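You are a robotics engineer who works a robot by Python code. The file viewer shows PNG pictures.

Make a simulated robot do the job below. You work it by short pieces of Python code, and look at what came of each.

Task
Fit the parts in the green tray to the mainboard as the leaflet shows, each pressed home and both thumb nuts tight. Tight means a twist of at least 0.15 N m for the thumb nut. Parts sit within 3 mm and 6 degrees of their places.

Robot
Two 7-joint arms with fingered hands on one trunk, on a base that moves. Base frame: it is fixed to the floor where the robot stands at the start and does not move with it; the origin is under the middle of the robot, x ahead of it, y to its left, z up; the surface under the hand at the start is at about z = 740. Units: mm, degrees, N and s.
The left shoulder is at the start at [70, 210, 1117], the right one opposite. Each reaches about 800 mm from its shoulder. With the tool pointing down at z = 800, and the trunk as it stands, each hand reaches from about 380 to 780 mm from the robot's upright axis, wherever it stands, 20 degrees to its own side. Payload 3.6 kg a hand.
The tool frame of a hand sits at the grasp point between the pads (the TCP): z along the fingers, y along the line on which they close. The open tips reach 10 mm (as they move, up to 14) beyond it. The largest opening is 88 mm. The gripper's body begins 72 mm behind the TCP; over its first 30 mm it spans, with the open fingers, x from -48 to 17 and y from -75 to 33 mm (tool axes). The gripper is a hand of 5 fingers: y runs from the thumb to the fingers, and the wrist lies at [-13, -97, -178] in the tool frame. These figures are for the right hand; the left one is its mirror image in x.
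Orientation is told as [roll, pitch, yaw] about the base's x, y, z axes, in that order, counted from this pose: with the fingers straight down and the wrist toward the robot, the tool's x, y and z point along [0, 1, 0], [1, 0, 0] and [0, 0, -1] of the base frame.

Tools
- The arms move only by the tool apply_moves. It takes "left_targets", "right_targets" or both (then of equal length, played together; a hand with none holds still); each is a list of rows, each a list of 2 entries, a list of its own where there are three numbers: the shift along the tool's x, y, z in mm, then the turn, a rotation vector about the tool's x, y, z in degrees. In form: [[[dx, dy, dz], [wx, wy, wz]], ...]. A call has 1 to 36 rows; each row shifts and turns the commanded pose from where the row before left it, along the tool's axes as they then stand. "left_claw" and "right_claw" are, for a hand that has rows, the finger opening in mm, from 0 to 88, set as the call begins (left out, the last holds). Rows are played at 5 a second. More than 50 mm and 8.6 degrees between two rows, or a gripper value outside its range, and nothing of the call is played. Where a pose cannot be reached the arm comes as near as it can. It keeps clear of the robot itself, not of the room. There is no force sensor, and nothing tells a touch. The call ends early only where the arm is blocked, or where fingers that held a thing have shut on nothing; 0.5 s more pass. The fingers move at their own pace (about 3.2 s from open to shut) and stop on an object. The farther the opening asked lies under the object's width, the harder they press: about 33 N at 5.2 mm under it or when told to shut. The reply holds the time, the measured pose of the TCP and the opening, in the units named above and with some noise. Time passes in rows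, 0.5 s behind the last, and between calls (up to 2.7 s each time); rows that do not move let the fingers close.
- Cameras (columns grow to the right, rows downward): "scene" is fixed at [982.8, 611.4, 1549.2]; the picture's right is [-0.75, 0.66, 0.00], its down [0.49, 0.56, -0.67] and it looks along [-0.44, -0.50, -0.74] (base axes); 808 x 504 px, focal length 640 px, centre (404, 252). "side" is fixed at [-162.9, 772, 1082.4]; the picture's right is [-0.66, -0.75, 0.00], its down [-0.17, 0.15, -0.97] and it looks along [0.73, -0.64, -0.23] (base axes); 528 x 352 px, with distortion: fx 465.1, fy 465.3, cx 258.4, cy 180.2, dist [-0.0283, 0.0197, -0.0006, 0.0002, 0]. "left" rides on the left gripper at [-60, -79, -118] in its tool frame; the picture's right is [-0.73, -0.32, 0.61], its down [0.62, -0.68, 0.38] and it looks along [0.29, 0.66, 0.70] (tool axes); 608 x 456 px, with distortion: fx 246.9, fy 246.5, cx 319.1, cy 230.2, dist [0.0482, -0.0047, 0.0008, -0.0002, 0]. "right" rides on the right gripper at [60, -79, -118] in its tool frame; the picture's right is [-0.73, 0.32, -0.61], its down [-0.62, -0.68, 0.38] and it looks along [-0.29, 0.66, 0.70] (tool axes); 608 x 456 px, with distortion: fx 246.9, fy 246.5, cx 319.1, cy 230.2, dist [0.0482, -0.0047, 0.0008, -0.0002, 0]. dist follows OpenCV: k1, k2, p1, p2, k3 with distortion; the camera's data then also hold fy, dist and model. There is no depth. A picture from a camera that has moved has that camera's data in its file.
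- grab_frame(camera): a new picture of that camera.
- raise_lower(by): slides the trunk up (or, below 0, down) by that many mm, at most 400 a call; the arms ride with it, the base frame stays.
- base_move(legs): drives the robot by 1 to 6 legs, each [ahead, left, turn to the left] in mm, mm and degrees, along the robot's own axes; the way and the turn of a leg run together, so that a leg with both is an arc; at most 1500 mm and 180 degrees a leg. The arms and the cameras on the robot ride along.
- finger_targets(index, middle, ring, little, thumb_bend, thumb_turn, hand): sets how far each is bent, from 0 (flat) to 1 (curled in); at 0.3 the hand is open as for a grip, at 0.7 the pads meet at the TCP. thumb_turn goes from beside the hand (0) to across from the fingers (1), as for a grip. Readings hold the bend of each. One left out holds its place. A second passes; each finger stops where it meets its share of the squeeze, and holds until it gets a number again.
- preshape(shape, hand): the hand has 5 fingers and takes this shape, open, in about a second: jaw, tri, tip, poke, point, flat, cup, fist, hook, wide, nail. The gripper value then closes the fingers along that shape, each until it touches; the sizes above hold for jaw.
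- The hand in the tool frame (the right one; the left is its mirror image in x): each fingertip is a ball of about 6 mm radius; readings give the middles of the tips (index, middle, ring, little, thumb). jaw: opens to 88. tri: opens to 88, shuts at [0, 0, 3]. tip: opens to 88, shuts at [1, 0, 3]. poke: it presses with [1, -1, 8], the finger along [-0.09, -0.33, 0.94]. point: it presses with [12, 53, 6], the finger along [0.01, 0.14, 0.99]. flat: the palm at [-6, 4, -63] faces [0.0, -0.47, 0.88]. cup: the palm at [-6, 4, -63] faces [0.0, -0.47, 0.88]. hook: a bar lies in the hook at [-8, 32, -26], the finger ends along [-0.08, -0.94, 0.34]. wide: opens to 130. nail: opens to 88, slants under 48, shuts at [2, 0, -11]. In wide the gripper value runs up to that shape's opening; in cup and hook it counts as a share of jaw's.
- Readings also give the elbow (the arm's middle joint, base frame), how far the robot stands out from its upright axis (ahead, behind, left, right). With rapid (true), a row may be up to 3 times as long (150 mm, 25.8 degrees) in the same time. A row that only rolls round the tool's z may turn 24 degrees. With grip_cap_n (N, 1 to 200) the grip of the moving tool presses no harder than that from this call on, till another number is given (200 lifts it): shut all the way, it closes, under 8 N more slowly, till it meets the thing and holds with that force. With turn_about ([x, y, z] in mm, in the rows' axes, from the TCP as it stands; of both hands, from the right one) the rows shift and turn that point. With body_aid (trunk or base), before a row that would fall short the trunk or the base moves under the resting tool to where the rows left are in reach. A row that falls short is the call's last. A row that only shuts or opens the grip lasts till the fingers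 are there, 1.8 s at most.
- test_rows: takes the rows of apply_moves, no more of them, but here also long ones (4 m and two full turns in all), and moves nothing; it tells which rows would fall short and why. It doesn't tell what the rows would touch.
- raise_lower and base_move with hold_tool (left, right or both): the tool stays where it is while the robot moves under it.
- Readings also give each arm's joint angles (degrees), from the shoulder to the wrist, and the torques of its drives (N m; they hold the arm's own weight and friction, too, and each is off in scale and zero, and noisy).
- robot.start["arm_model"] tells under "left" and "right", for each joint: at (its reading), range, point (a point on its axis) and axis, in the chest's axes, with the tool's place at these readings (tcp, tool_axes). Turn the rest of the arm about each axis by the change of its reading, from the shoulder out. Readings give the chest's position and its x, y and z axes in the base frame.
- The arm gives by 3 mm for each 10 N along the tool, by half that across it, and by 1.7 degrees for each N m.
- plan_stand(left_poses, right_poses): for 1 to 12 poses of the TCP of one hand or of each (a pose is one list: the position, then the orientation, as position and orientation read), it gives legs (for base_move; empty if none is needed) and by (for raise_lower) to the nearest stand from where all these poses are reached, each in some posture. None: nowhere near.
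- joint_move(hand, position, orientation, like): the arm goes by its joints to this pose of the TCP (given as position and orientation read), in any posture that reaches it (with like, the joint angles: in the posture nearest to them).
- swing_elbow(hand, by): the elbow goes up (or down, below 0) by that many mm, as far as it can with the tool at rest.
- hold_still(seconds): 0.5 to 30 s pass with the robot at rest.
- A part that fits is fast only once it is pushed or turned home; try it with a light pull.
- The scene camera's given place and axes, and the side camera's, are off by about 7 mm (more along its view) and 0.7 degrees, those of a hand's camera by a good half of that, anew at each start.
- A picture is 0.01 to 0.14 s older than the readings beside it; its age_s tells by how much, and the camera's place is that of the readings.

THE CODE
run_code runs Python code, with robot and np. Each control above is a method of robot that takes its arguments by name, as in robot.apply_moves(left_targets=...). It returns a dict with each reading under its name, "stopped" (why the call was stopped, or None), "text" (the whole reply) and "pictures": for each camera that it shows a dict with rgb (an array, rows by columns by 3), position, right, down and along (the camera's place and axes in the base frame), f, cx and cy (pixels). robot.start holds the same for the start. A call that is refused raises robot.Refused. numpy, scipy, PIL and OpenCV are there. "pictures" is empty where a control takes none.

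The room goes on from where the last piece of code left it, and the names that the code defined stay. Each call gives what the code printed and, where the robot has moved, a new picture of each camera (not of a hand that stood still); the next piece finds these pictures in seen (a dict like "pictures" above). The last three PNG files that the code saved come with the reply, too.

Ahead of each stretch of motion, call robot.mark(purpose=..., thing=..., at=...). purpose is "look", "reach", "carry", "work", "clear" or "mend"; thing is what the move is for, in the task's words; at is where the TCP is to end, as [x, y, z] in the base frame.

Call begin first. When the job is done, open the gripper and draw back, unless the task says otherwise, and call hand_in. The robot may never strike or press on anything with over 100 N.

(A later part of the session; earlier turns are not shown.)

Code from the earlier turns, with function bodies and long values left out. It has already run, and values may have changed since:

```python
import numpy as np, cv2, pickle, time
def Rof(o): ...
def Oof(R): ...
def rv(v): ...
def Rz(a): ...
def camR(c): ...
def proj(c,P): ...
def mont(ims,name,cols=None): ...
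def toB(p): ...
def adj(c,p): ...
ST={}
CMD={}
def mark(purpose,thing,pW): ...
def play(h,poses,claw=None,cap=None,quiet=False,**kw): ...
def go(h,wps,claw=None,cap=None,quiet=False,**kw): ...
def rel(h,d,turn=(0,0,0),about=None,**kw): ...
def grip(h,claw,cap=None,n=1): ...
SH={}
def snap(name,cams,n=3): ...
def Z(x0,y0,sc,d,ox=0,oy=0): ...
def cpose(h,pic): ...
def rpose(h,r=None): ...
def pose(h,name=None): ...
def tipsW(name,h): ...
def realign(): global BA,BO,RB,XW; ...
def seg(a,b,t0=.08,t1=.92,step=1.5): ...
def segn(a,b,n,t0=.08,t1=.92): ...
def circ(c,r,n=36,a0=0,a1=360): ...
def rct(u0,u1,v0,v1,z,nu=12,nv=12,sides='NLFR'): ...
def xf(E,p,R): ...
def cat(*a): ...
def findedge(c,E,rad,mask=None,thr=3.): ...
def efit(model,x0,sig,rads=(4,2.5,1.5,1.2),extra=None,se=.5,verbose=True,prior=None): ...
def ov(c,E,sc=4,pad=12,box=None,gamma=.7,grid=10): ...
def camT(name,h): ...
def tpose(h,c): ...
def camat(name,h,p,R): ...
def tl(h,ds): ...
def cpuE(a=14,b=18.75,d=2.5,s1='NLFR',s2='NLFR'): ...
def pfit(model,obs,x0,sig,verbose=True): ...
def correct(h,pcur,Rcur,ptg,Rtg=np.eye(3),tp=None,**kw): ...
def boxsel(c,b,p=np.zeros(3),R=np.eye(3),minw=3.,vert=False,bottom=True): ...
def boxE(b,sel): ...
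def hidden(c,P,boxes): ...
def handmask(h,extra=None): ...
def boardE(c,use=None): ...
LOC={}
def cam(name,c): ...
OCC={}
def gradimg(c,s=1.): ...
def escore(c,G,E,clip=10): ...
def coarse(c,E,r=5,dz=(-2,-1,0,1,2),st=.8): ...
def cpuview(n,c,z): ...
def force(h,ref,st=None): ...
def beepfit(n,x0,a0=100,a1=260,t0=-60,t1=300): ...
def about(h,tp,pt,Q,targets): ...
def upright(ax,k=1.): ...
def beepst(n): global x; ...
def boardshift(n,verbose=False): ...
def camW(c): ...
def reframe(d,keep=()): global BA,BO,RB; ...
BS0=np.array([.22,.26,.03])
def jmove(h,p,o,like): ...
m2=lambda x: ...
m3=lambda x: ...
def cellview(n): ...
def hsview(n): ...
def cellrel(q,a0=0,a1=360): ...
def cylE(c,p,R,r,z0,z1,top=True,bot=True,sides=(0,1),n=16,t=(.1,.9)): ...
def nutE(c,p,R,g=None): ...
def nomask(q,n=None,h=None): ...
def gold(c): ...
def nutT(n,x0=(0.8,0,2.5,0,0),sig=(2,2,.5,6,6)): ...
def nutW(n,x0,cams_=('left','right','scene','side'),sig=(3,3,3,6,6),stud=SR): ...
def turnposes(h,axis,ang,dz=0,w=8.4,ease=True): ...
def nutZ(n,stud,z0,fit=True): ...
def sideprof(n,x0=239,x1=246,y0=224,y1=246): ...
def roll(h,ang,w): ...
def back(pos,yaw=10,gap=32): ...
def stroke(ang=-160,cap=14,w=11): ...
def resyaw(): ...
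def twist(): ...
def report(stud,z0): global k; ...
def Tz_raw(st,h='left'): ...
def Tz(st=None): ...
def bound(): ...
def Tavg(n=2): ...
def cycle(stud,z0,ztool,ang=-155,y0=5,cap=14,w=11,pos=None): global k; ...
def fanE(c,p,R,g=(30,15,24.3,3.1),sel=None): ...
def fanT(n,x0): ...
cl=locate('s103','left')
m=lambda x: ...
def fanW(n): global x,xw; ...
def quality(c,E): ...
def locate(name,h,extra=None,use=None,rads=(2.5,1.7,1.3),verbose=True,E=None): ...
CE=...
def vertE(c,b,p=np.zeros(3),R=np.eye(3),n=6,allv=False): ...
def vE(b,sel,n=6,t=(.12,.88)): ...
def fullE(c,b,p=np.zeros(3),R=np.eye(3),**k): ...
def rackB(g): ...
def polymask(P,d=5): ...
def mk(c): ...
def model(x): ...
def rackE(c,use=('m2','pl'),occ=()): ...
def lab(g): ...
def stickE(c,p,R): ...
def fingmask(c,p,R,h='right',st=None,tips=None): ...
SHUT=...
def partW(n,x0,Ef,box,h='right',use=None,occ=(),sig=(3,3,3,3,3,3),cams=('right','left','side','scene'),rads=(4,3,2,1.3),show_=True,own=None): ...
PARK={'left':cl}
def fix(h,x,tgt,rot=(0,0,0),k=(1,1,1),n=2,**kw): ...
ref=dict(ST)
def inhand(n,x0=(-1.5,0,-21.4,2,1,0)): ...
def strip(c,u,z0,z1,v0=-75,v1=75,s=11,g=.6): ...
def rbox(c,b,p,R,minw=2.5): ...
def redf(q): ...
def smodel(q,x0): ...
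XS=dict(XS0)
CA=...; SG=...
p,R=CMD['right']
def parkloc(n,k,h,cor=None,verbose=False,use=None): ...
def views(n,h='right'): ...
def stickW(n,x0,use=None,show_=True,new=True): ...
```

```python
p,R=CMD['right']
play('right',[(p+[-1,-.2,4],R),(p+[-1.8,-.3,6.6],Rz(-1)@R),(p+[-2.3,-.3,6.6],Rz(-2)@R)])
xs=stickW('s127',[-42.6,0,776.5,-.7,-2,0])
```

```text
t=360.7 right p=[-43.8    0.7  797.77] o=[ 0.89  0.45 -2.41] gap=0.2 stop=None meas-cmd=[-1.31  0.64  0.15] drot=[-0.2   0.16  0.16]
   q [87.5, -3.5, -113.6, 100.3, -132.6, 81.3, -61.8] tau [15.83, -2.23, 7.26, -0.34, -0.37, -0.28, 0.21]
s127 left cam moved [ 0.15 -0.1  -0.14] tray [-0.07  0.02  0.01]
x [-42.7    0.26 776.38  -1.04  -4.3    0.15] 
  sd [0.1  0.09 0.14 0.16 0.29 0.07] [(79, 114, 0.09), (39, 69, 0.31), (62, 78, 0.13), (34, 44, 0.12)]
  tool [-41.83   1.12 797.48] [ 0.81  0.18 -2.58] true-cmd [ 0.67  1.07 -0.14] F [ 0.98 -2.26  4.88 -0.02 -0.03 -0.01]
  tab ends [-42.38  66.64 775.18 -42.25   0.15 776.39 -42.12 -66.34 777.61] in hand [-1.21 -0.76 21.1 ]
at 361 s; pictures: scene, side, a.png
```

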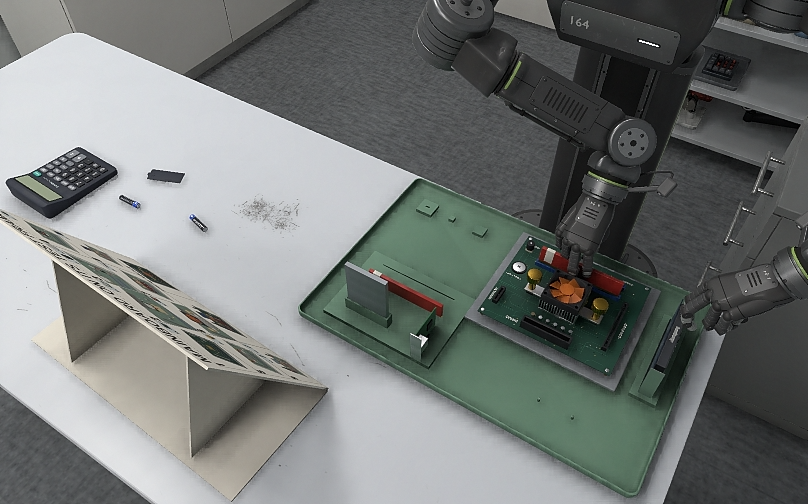

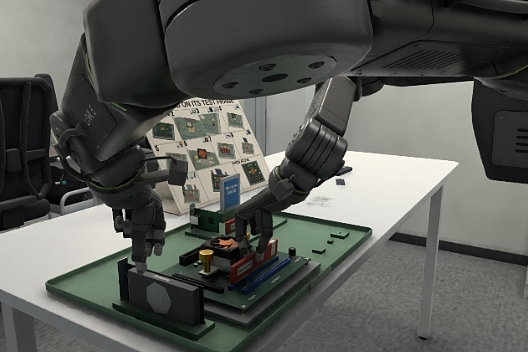

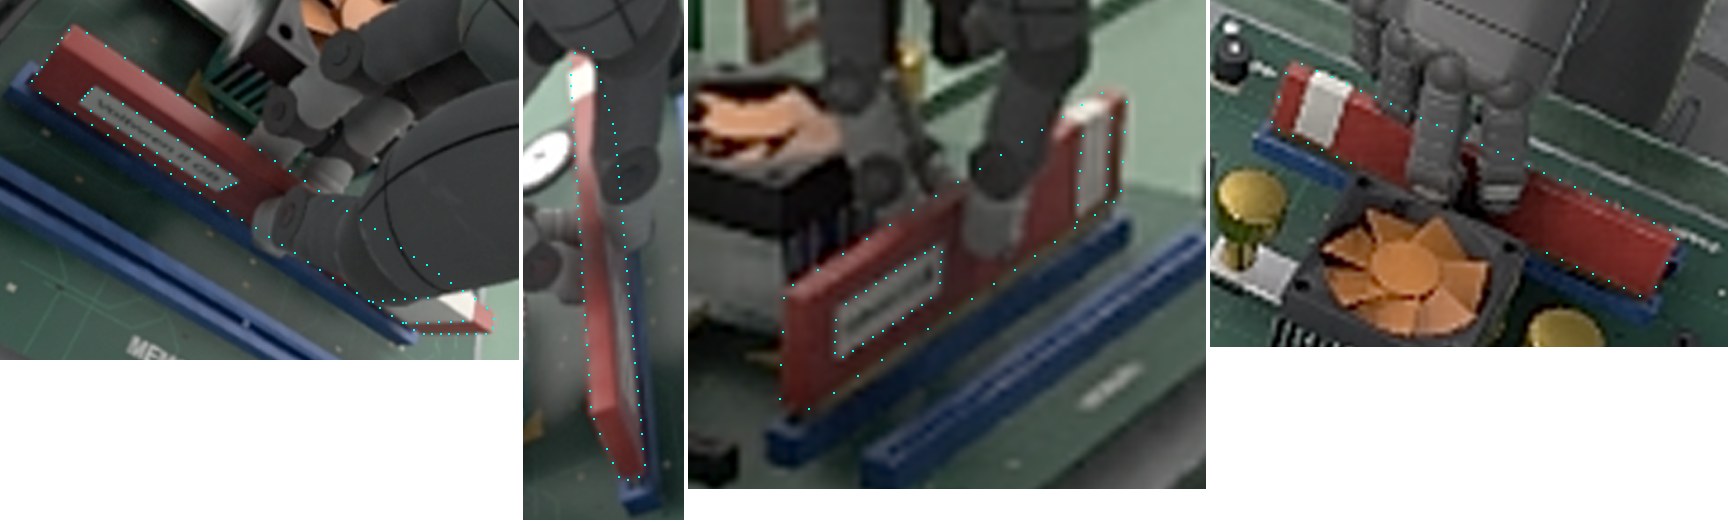

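```python
p,R=CMD['right']
mark('mend','memory stick',p+[.3,-1,1])
play('right',[(p+[0,0,1],Rz(1)@R),(p+[.3,-.5,1],Rof([.5,0,-.5])),(p+[.3,-1,1],Rof([.2,0,-.2]))],claw=14)
OPEN=polymask([[(300,255),(310,232),(330,212),(350,203),(400,180),(608,220),(608,456),(540,456),(420,325),(360,348),(330,338),(318,325),(295,322),(295,292),(315,280)]],7)
SHUT0=SHUT; SHUT=OPEN
xs=stickW('s128',[-42.6,0,775.5,-.7,-2,0])
```

```text
t=361.8 right p=[-44.69   0.99 797.9 ] o=[0.42 0.19 0.19] gap=14.7 stop=None meas-cmd=[-2.49  1.94 -0.73] drot=[0.22 0.19 0.39]
   q [86.6, -2.9, -113.3, 100.9, -134.1, 81.1, -64.1] tau [20.78, 0.77, 6.16, -3.08, -1.95, 0.97, 0.26]
   tips [[9.3, 12.6, 2.5], [-7.1, 8.6, 1.6], [-21.2, -6.6, -51.0], [-30.8, -6.1, -55.4], [0.8, -15.3, 1.6]] bend [0.64, 0.7, 0.99, 0.99, 0.62, 1.0]
s128 left cam moved [-0.92  0.22  0.28] tray [-0.08  0.03  0.01]
x [-43.1    0.2  776.4   -1.14  -7.92   0.16] 
  sd [0.1  0.09 0.14 0.17 0.28 0.08] [(64, 114, 0.11), (64, 68, 0.29), (56, 78, 0.12), (35, 44, 0.17)]
  tool [-44.71   1.   797.86] [ 0.25 -0.03 -0.09] true-cmd [-2.51  1.95 -0.77] F [-8.21 -0.35  3.45 -0.02  0.11 -0.03]
  tab ends [-42.36  66.57 775.12 -42.27   0.08 776.45 -42.18 -66.41 777.79] in hand [-0.9   1.6  21.46]
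at 362 s; pictures: scene, right, side, a.png
```

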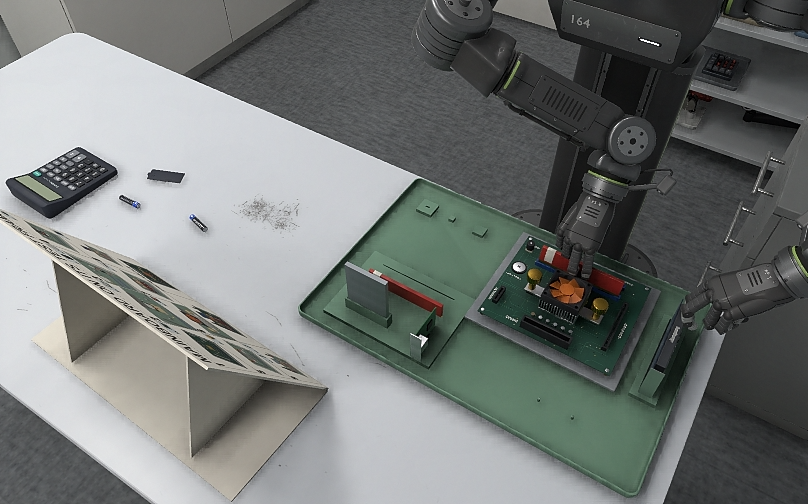

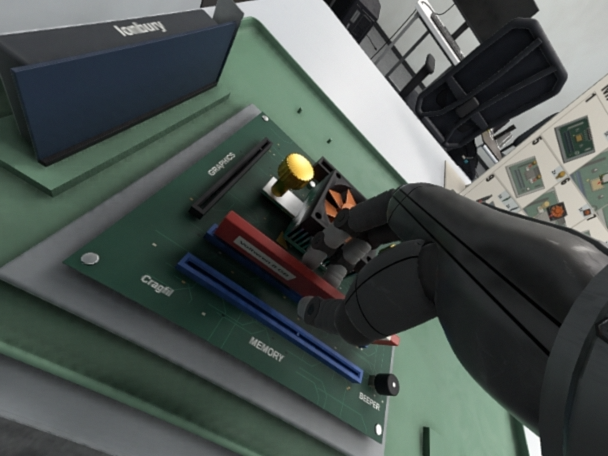

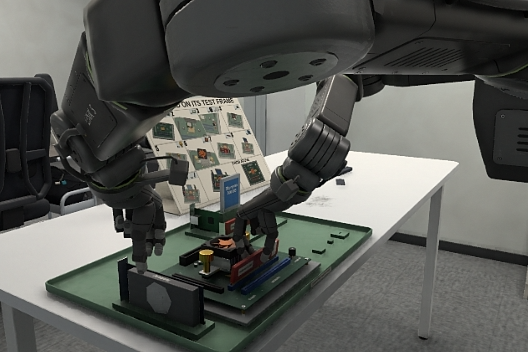

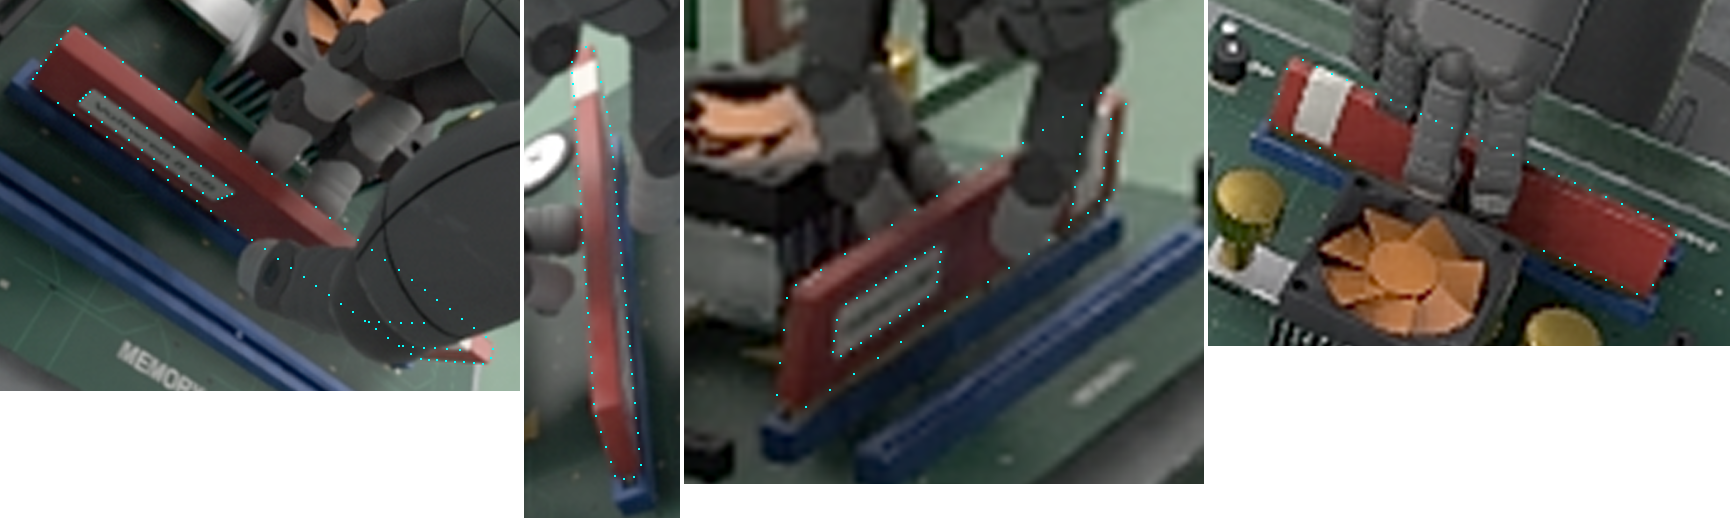

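```python
p,R=CMD['right']
mark('mend','memory stick',p+[-1.5,0,7])
play('right',[(p+[-2.5,0,2],R),(p+[-2.2,0,5],R),(p+[-1.5,0,7],R)]); print(ST['right_fingertips'],ST['right_bend'])
xs=stickW('s129',[-42.8,0,775.8,-.5,-5,0])
def fancheck(n):
    fb=[-29,29,-29,29,-13.6,0]; M=[]
    for q in views(n):
        E=cat(boxE(fb,boxsel(q,fb,np.array([14.4,.2,806.8]))),*[circ([a,b,0],1.9,8) for a in(-25,25) for b in(-25,25)]); M.append((q,E))
    return efit(lambda x:[(q,xf(E,x[:3],rv(x[3:]))) for q,E in M],[14.4,.2,806.8,0,0,0],[3]*6,rads=(2.5,1.7,1.3))
fancheck('s129'); SHUT=SHUT0; fancheck('s118'); LOC['s114','left']=nomask(cl,'s114','left'); fancheck('s114'); SHUT=OPEN
```

```text
t=363.1 right p=[-45.45  -0.42 804.3 ] o=[ 0.35  0.31 -0.04] gap=15.0 stop=None meas-cmd=[-1.76  0.53 -1.32] drot=[0.16 0.31 0.16]
   q [88.5, -3.0, -113.4, 102.0, -132.4, 81.0, -63.5] tau [21.84, 0.26, 7.56, -2.97, -2.08, 0.6, 0.26]
[[8.4, 13.4, 3.1], [-8.4, 13.6, 3.7], [-21.2, -5.6, -46.8], [-30.2, -6.8, -52.5], [0.4, -14.5, 1.7]] [0.63, 0.62, 0.95, 0.96, 0.63, 1.0]
s129 left cam moved [-0.37 -0.23  0.21] tray [-0.04  0.03  0.  ]
x [-43.14   0.24 776.41  -1.05  -8.06   0.15] 
  sd [0.11 0.1  0.15 0.17 0.27 0.09] [(60, 112, 0.09), (64, 68, 0.28), (63, 78, 0.14), (37, 44, 0.15)]
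  tool [-45.96   0.1  804.05] [ 0.25  0.06 -0.18] true-cmd [-2.26  1.05 -1.58] F [-7.42 -1.92  0.85 -0.01  0.02 -0.09]
  tab ends [-42.38  66.62 775.24 -42.29   0.14 776.47 -42.21 -66.35 777.7 ] in hand [ 0.03  2.85 27.63]
x [ 15.12   0.37 806.83   0.46  -0.44   0.16] 
  sd [0.13 0.1  0.13 0.28 0.25 0.22] [(47, 125, 0.25), (76, 99, 0.23), (51, 68, 0.34), (75, 75, 0.42)]
x [ 14.3    0.13 806.59   0.36   0.22  -0.04] 
  sd [0.14 0.11 0.14 0.28 0.24 0.23] [(49, 127, 0.16), (73, 99, 0.18), (50, 68, 0.31), (73, 75, 0.44)]
x [ 14.16   0.32 806.76   0.19   0.4   -0.05] 
  sd [0.13 0.09 0.14 0.26 0.24 0.22] [(54, 125, 0.12), (80, 100, 0.18), (51, 68, 0.35), (75, 75, 0.49)]
at 363 s; pictures: scene, right, side, a.png
```

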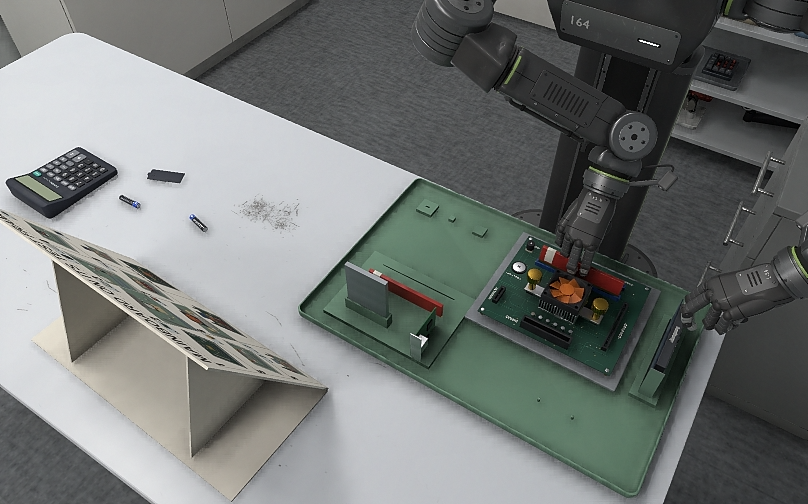

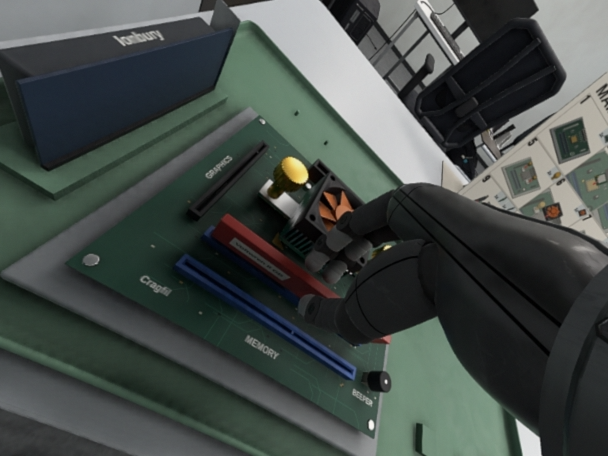

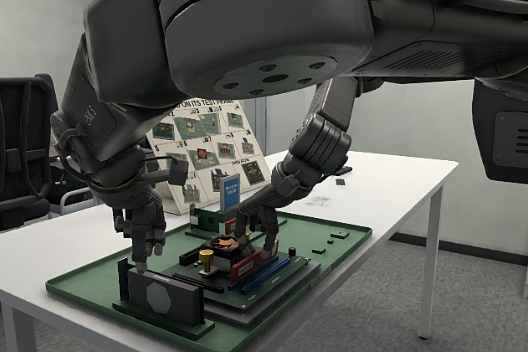

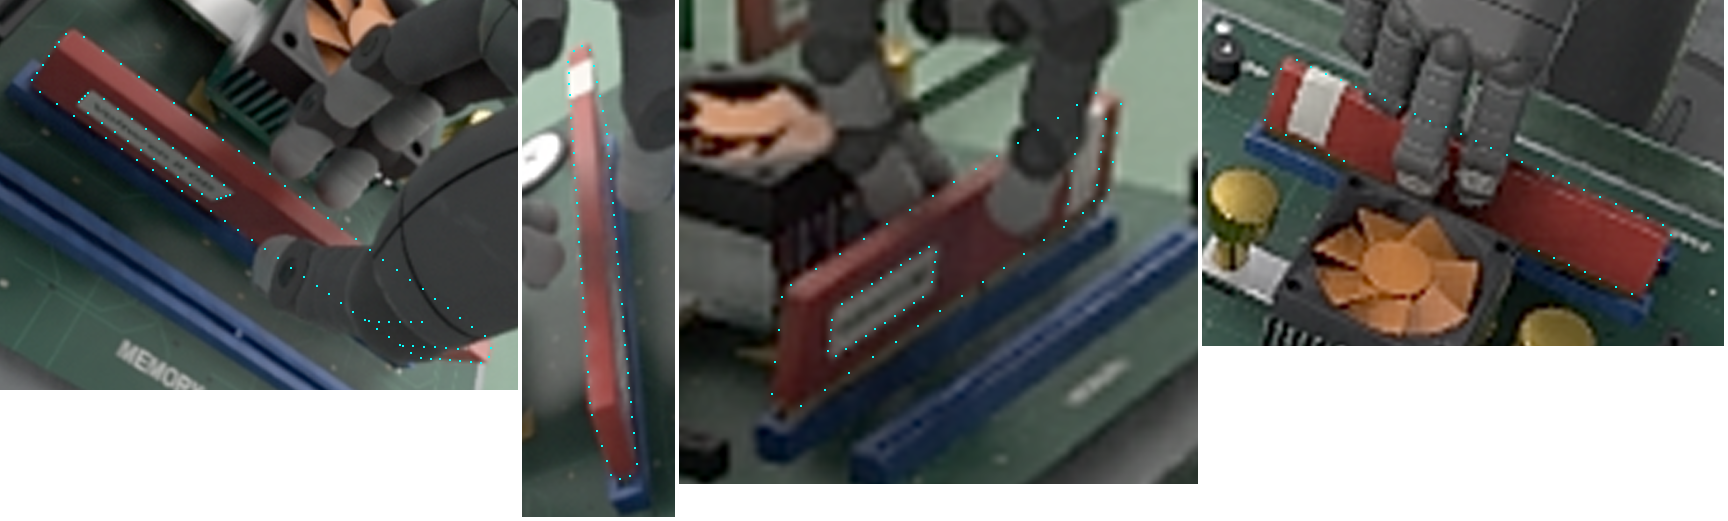

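```python
p,R=CMD['right']
mark('mend','memory stick',[-44.8,-51,801])
go('right',[([-48,-3,809],[0,0,-.2]),([-48,-48,808],None),([-44.8,-51,801],None)],v=14,rnd=5)
ref=dict(ST)
grip('right',0,10,n=2); SHUT=SHUT0
xs=stickW('s130',[-43,0.2,776.4,-1,-6,0]); fancheck('s130')
```

```text
t=364.8 right p=[-43.07 -50.54 799.19] o=[-0.09  0.01 -0.01] gap=15.5 stop=None meas-cmd=[ 1.73  0.46 -1.81] drot=[-0.09  0.01  0.19]
   q [96.8, 1.3, -122.1, 110.5, -131.4, 74.7, -56.3] tau [17.6, -0.36, 6.61, -0.96, -0.8, 0.25, 0.1]
t=366.5 right p=[-43.75 -50.76 798.84] o=[-0.09  0.04 -0.07] gap=0.1 stop=None meas-cmd=[ 1.05  0.24 -2.16] drot=[-0.09  0.04  0.13]
   q [96.8, 1.3, -122.0, 110.5, -131.3, 74.7, -56.3] tau [17.75, -0.79, 6.23, 0.32, -0.35, 0.24, 0.07]
   tips [[8.6, 5.0, 4.0], [-7.5, 4.3, 1.5], [-21.0, -6.3, -51.9], [-29.9, -5.9, -55.6], [-0.1, -10.0, 2.8]] bend [0.66, 0.71, 0.99, 1.0, 0.68, 1.0]
s130 left cam moved [ 0.18 -0.01  0.04] tray [ 0.    0.02 -0.  ]
x [-43.51   0.28 776.28  -0.93 -11.33   0.06] 
  sd [0.11 0.09 0.17 0.24 0.22 0.11] [(86, 116, 0.08), (49, 70, 0.31), (61, 78, 0.16), (35, 44, 0.1)]
  tool [-44.21 -50.01 799.52] [-0.02 -0.19 -0.28] true-cmd [ 0.59  0.99 -1.48] F [ 3.01  1.55 -1.17 -0.02  0.01  0.02]
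  tab ends [-42.29  66.67 775.32 -42.33   0.18 776.4  -42.38 -66.31 777.48] in hand [50.3   0.38 23.22]
x [ 15.06   0.16 806.35   0.58  -0.04   0.38] 
  sd [0.1  0.08 0.09 0.17 0.12 0.17] [(112, 126, 0.18), (93, 100, 0.24), (68, 68, 0.38), (74, 75, 0.33)]
at 367 s; pictures: scene, right, side, a.png
```

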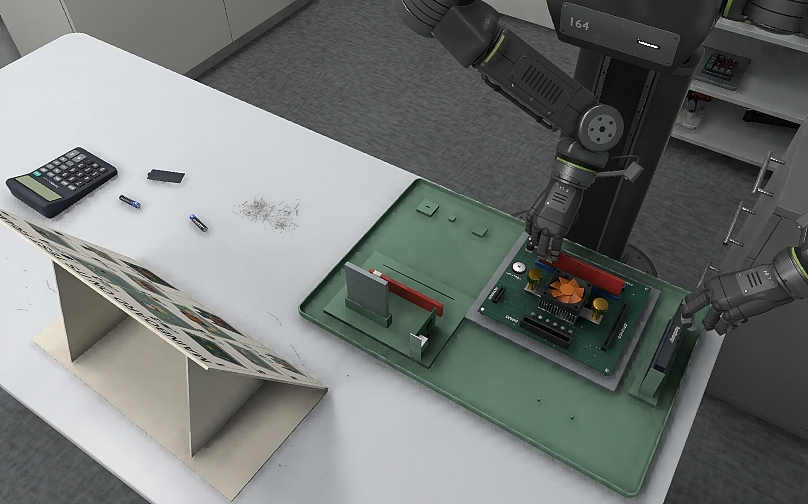

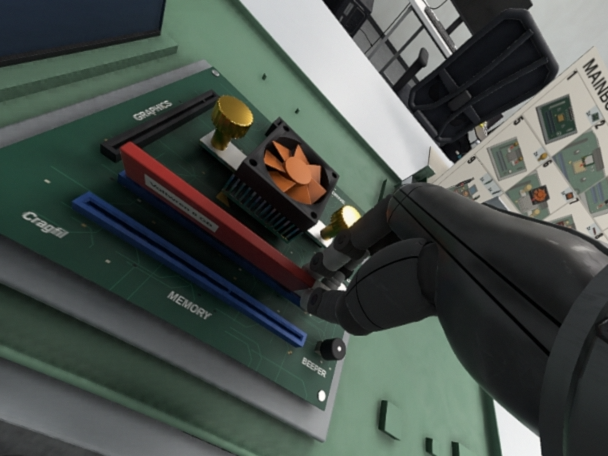

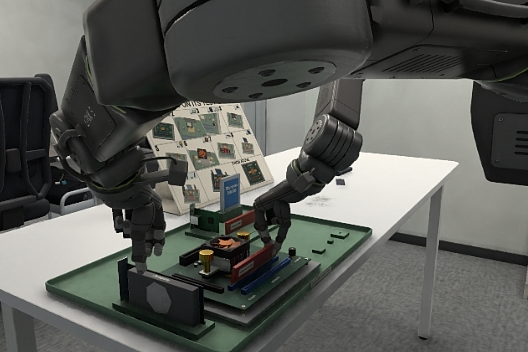

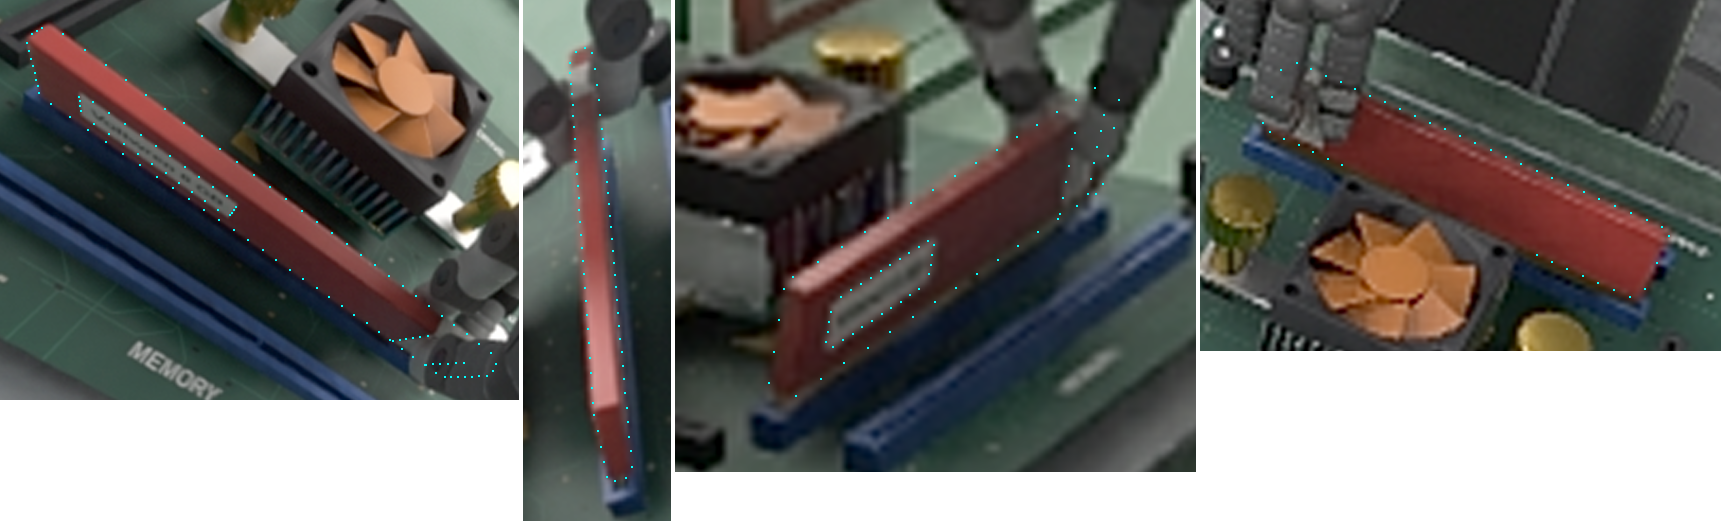

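```python
p,R=CMD['right']
mark('work','memory stick',p+[4.2,0,-2.5])
play('right',[(p+[2.2,0,0],R),(p+[4.2,0,-.5],R),(p+[4.2,0,-2.5],R)]); print(ST['right_fingertips'])
xs=stickW('s131',[-42.5,0.2,776,-.5,-1,0])
```

```text
t=367.4 right p=[-39.92 -50.43 799.32] o=[-0.21  0.07 -0.08] gap=0.1 stop=None meas-cmd=[0.68 0.57 0.82] drot=[-0.21  0.07  0.12]
   q [96.7, 1.4, -122.1, 109.6, -131.2, 74.1, -56.9] tau [15.76, -1.04, 4.5, -0.81, -0.26, 0.07, 0.18]
[[7.1, 3.8, 3.4], [-8.1, 4.9, 2.7], [-21.1, -5.0, -55.5], [-30.6, -5.1, -59.1], [-0.7, -9.2, 1.4]]
s131 left cam moved [-0.21 -0.05  0.11] tray [0.   0.02 0.  ]
x [-42.7    0.17 776.6   -0.74  -2.66  -0.01] 
  sd [0.1  0.07 0.14 0.19 0.23 0.1 ] [(88, 117, 0.09), (54, 69, 0.2), (62, 78, 0.12), (36, 44, 0.14)]
  tool [-40.35 -49.83 799.29] [-0.05 -0.06 -0.29] true-cmd [0.25 1.17 0.79] F [-0.21  0.    6.65 -0.03  0.04  0.12]
  tab ends [-42.39  66.59 775.75 -42.43   0.09 776.61 -42.46 -66.4  777.46] in hand [50.   -2.62 22.65]
at 367 s; pictures: scene, right, side, a.png
```

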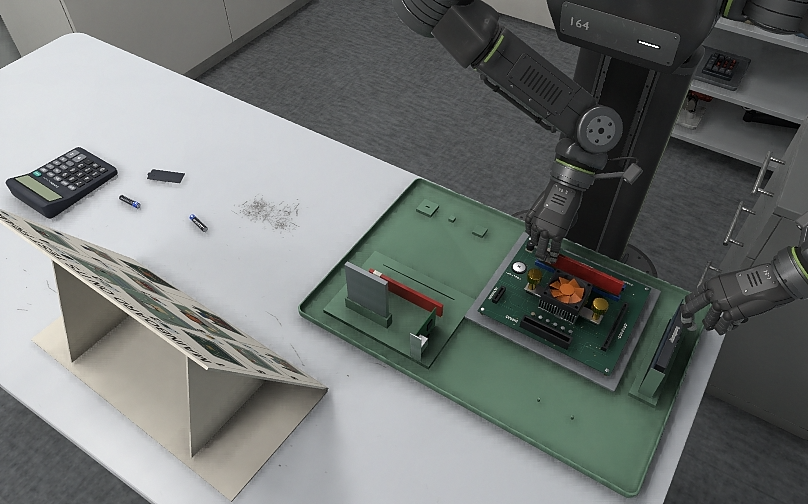

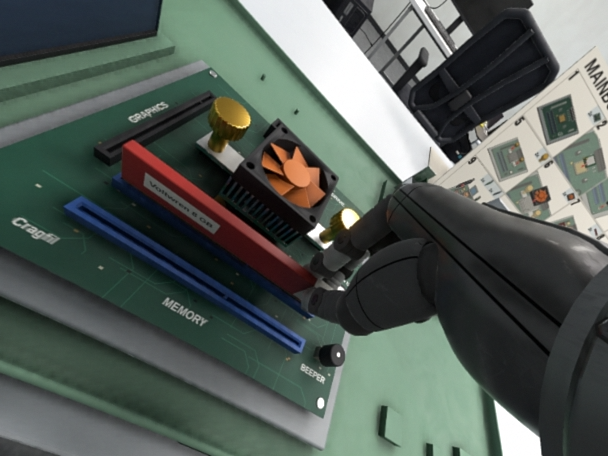

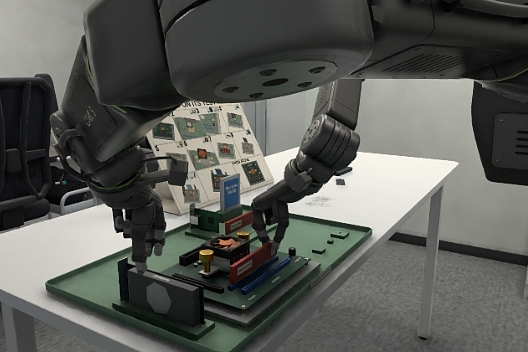

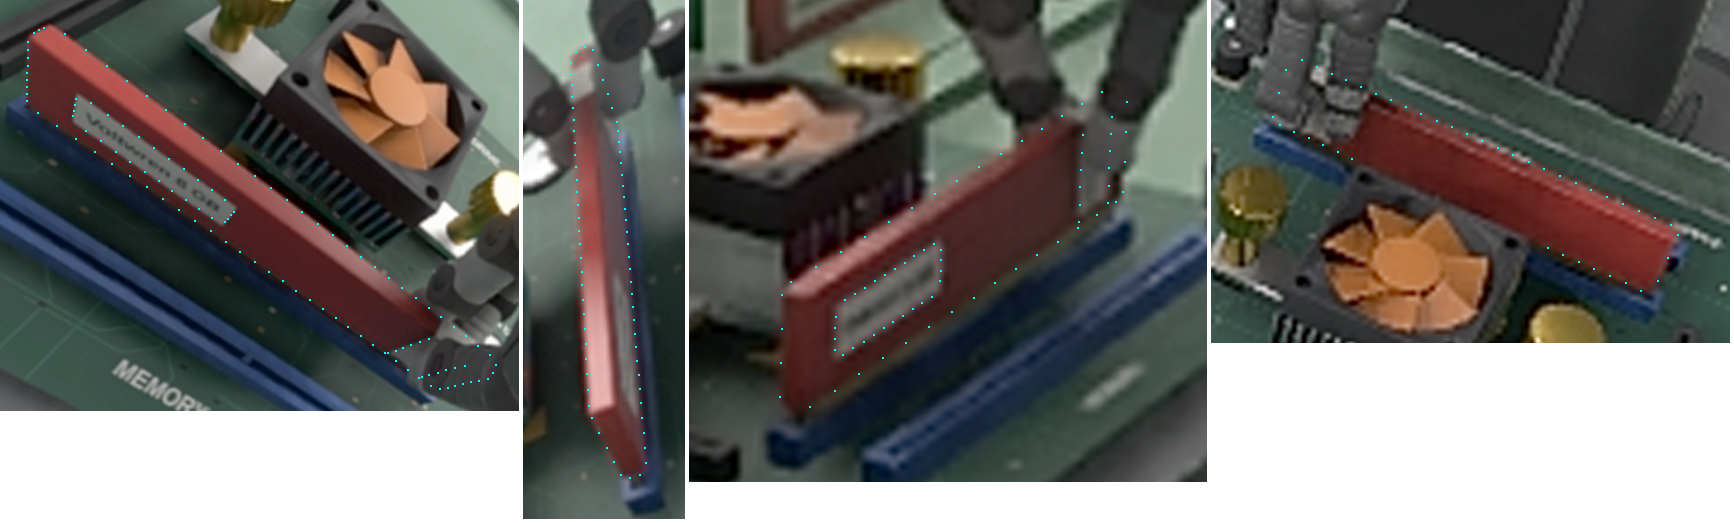

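```python
p,R=CMD['right']
play('right',[(p+[.9,.4,0],R),(p+[1,.5,-1.5],R),(p+[1,.5,-3],R)],claw=0,cap=16)
xs=stickW('s132',[-42.5,0.2,775.5,0,0,0])
```

```text
t=368.3 right p=[-38.32 -51.44 797.75] o=[-0.09  0.03 -0.25] gap=0.6 stop=None meas-cmd=[ 1.28 -0.94  2.25] drot=[-0.09  0.03 -0.05]
   q [96.4, 1.3, -122.3, 109.0, -131.4, 73.8, -57.1] tau [12.98, -2.29, 5.06, -0.34, -0.11, -0.76, 0.15]
   tips [[8.2, 5.1, 3.7], [-7.2, 5.4, 2.3], [-20.6, -3.8, -54.6], [-30.6, -5.1, -59.1], [-1.1, -8.5, 2.8]] bend [0.68, 0.7, 1.0, 1.0, 0.67, 1.0]
s132 left cam moved [-0.44 -0.65  0.18] tray [-0.16  0.03  0.02]
x [-41.96   0.11 776.13   0.27   4.01   0.07] 
  sd [0.1  0.07 0.13 0.16 0.24 0.11] [(87, 117, 0.07), (53, 68, 0.19), (62, 78, 0.1), (33, 44, 0.17)]
  tool [-38.58 -50.47 797.16] [-0.05 -0.13 -0.35] true-cmd [1.02 0.03 1.66] F [ 0.97 -3.27 10.27  0.02  0.02  0.06]
  tab ends [-42.45  66.63 776.46 -42.38   0.13 776.15 -42.31 -66.37 775.83] in hand [50.57 -3.74 20.98]
at 368 s; pictures: scene, side, a.png
```

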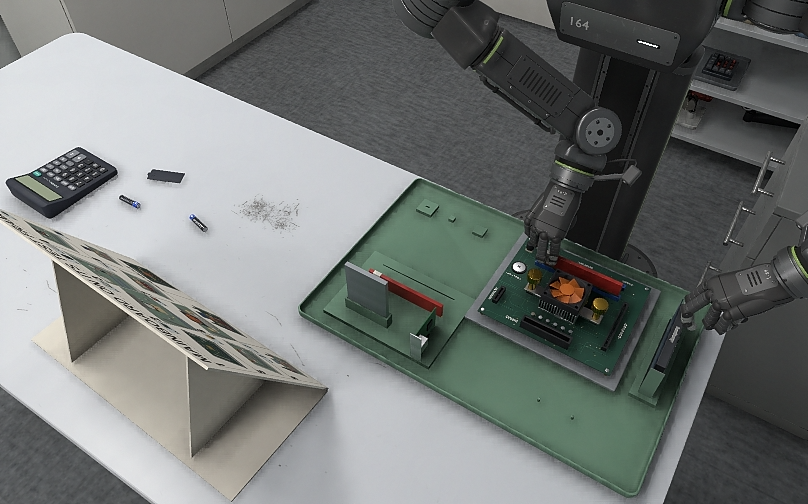

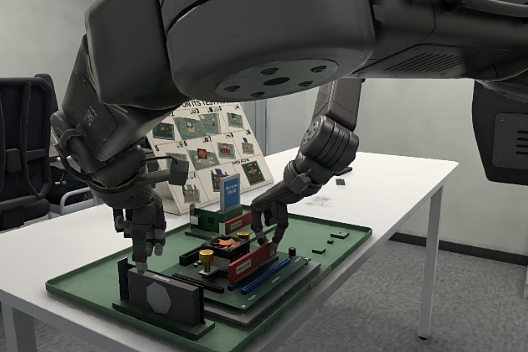

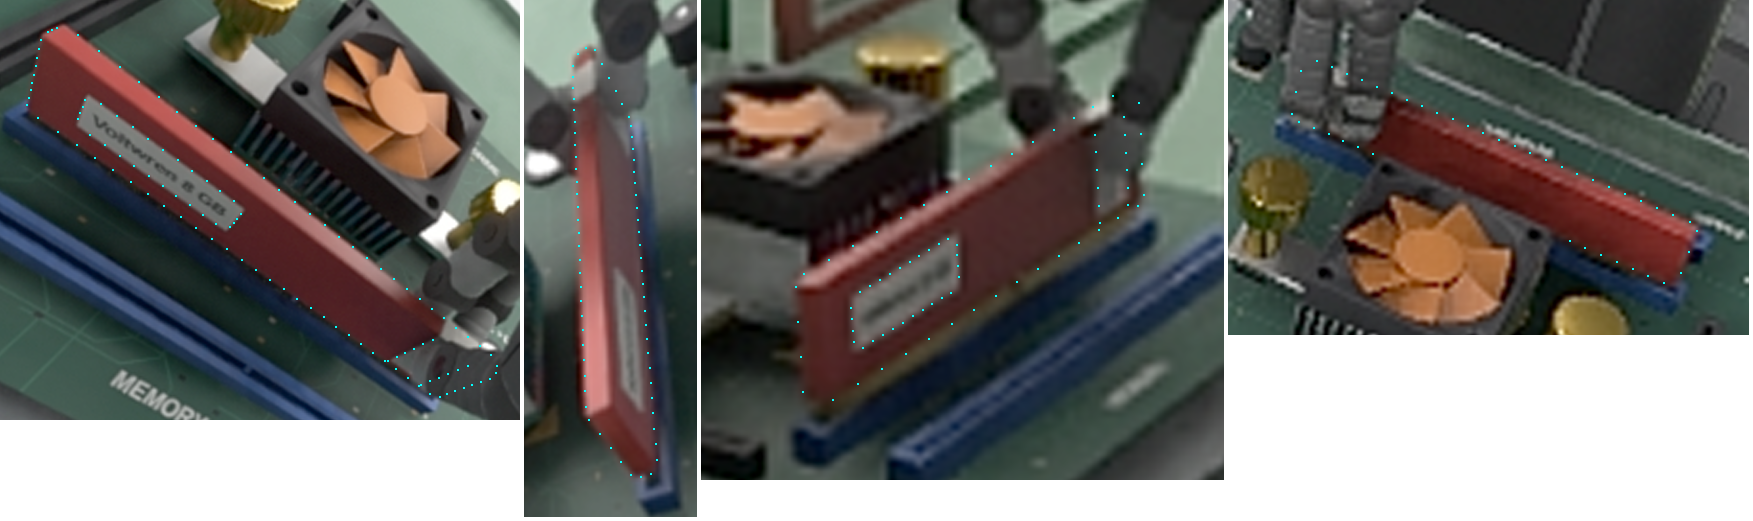

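```python
p,R=CMD['right']
play('right',[(p+[-1.3,-.4,0],R),(p+[-1.4,-.6,-1.5],R),(p+[-1.4,-.6,-3],R)])
xs=stickW('s133',[-42.4,0.1,775,0,0,0])
```

```text
t=369.2 right p=[-38.62 -50.89 795.9 ] o=[-0.18 -0.01 -0.2 ] gap=0.5 stop=None meas-cmd=[2.38 0.21 3.4 ] drot=[-0.18 -0.01 -0.  ]
   q [96.2, 1.2, -122.4, 109.1, -131.6, 74.0, -56.9] tau [11.4, -2.88, 4.0, 0.5, 0.16, -1.45, 0.16]
s133 left cam moved [-0.63 -0.48  0.26] tray [-0.15  0.04  0.02]
x [-42.16   0.04 775.91   0.9    2.62  -0.01] 
  sd [0.1  0.07 0.14 0.19 0.24 0.12] [(87, 117, 0.07), (51, 68, 0.13), (61, 78, 0.12), (33, 44, 0.15)]
  tool [-39.36 -50.82 795.91] [-0.11 -0.2  -0.4 ] true-cmd [1.64 0.28 3.41] F [ 1.3  -5.2  15.94 -0.02  0.02  0.03]
  tab ends [-42.41  66.62 776.96 -42.44   0.13 775.91 -42.47 -66.36 774.87] in hand [50.87 -3.23 19.89]
at 369 s; pictures: scene, side, a.png
```

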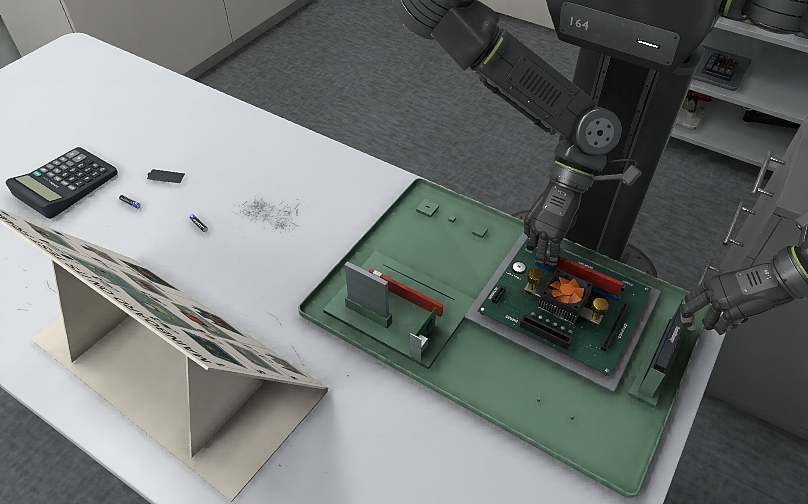

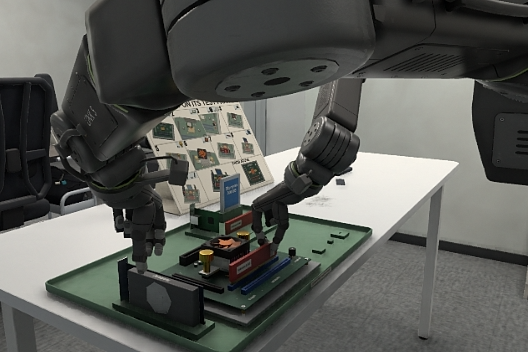

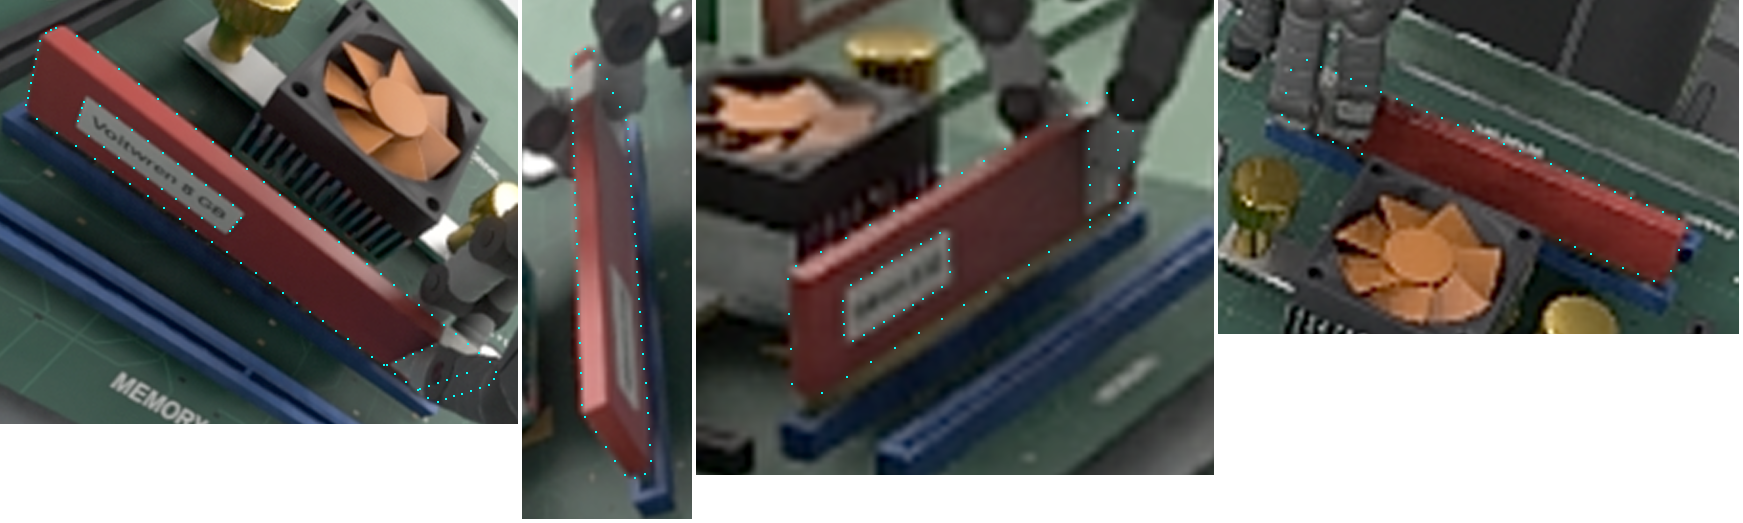

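```python
p,R=CMD['right']
play('right',[(p+[-.3,-.4,-1.3],R),(p+[-.4,-.7,-2.6],R)])
xs=stickW('s134',[-42.4,0.1,775,1,1,0])
```

```text
t=369.9 right p=[-41.12 -52.31 793.94] o=[-0.16 -0.2  -0.28] gap=1.5 stop=None meas-cmd=[ 0.28 -0.51  4.04] drot=[-0.16 -0.2  -0.08]
   q [96.1, 1.3, -122.6, 109.3, -132.0, 74.1, -56.5] tau [9.77, -2.2, 3.09, 0.98, 0.62, -1.21, 0.18]
s134 left cam moved [-0.68 -0.4   0.13] tray [-0.08  0.06 -0.  ]
x [-42.49   0.04 775.48   1.61  -0.64   0.05] 
  sd [0.1  0.07 0.14 0.18 0.23 0.11] [(88, 119, 0.08), (50, 67, 0.18), (61, 77, 0.15), (36, 44, 0.13)]
  tool [-40.49 -51.28 794.66] [-0.1  -0.33 -0.4 ] true-cmd [0.91 0.52 4.76] F [ 2.29 -3.   17.24 -0.07  0.03  0.11]
  tab ends [-42.48  66.69 777.36 -42.42   0.21 775.49 -42.35 -66.26 773.61] in hand [51.34 -2.46 19.08]
at 370 s; pictures: scene, side, a.png
```

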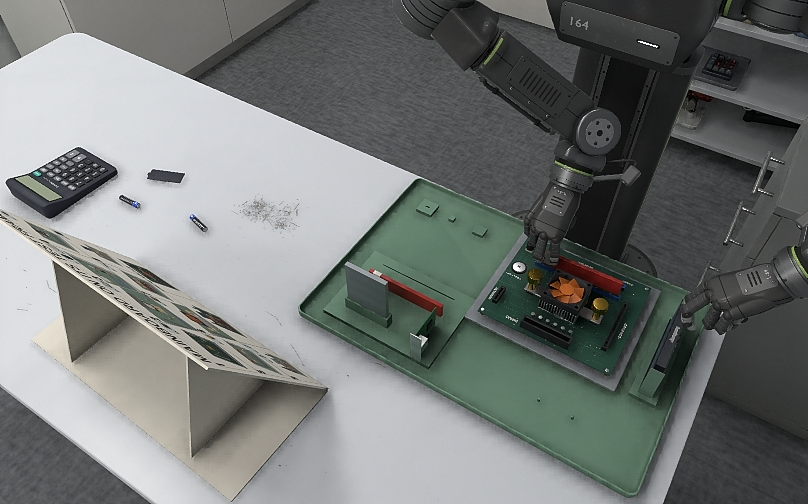

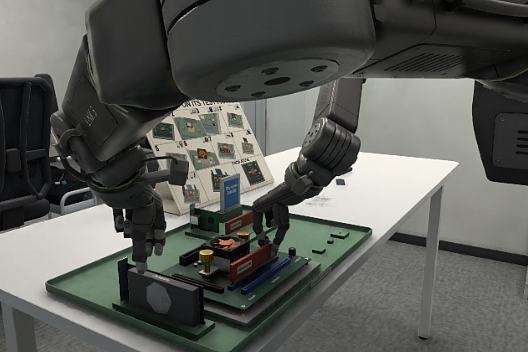

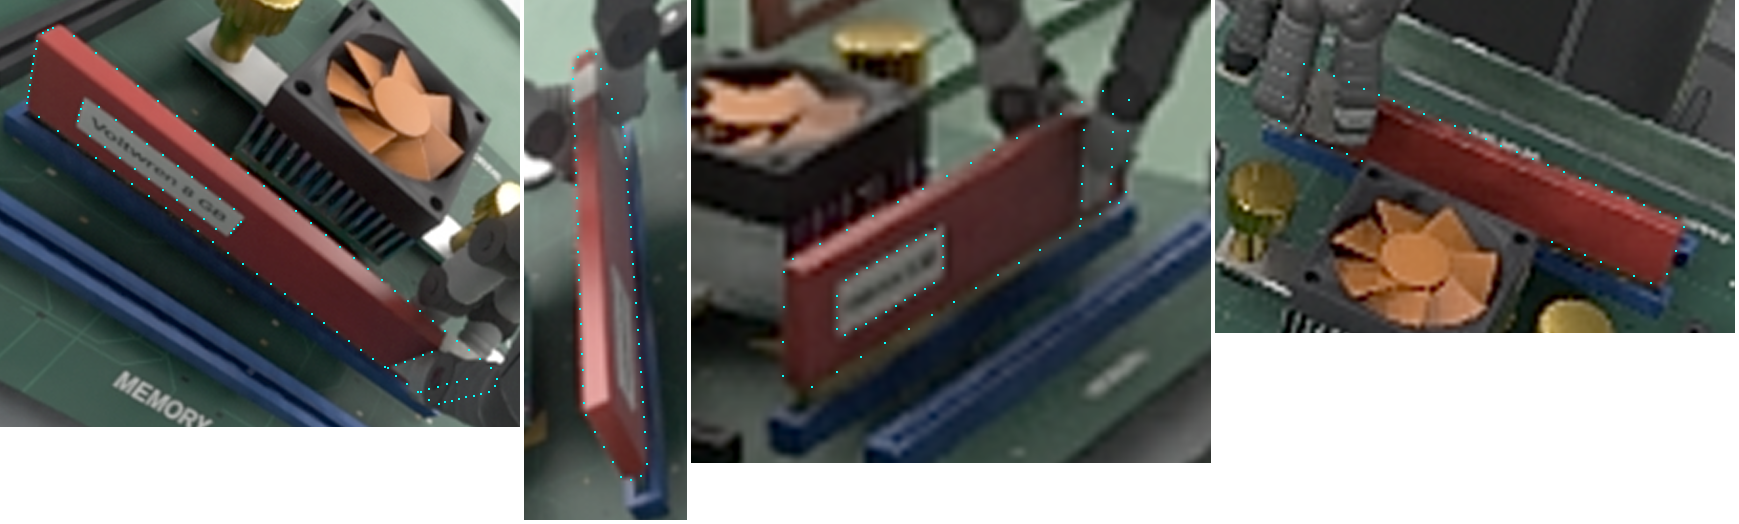

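```python
p,R=CMD['right']
mark('clear','memory stick',[-41.5,-50,816])
play('right',[(p+[.5,.3,3],R),(p+[.8,.5,6],R)],quiet=True)
play('right',[(p+[.8,.5,6.2],R),(p+[.8,.5,7],R),(p+[.5,.5,13],R),(p+[0,2,26],R)],claw=14,quiet=True)
mark('reach','memory stick',[-42,2,815])
go('right',[([-42,2,816],None)],claw=0,cap=30,n=5)
ref=dict(ST)
xs=stickW('s135',[-42.4,0.1,775.5,1.6,0,0])
```

```text
t=374.4 right p=[-41.88   2.39 815.03] o=[-0.19  0.19 -0.09] gap=0.1 stop=None meas-cmd=[ 0.12  0.39 -0.97] drot=[-0.19  0.19  0.11]
   q [90.1, -3.7, -113.2, 101.2, -130.6, 80.9, -64.1] tau [18.72, -0.78, 7.59, -0.06, -0.87, 0.28, 0.21]
   tips [[7.2, 1.1, 2.2], [-9.0, -0.3, 1.9], [-20.1, -6.4, -50.4], [-29.4, -7.8, -55.0], [-1.1, 0.9, 0.0]] bend [0.71, 0.72, 0.98, 0.99, 0.73, 1.0]
s135 left cam moved [ 0.23 -0.18  0.01] tray [-0.12  0.04  0.02]
x [-42.45  -0.15 775.62   1.58  -0.05   0.09] 
  sd [0.09 0.1  0.14 0.17 0.26 0.07] [(99, 113, 0.1), (43, 67, 0.16), (76, 76, 0.13), (38, 44, 0.16)]
  tool [-40.84   2.77 815.51] [-0.3  -0.1  -0.27] true-cmd [ 1.16  0.77 -0.49] F [-0. -0. -0. -0. -0. -0.]
  tab ends [-42.55  66.49 777.46 -42.44   0.02 775.62 -42.33 -66.46 773.79] in hand [-2.71 -1.66 39.9 ]
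at 374 s; pictures: scene, right, side, a.png
```

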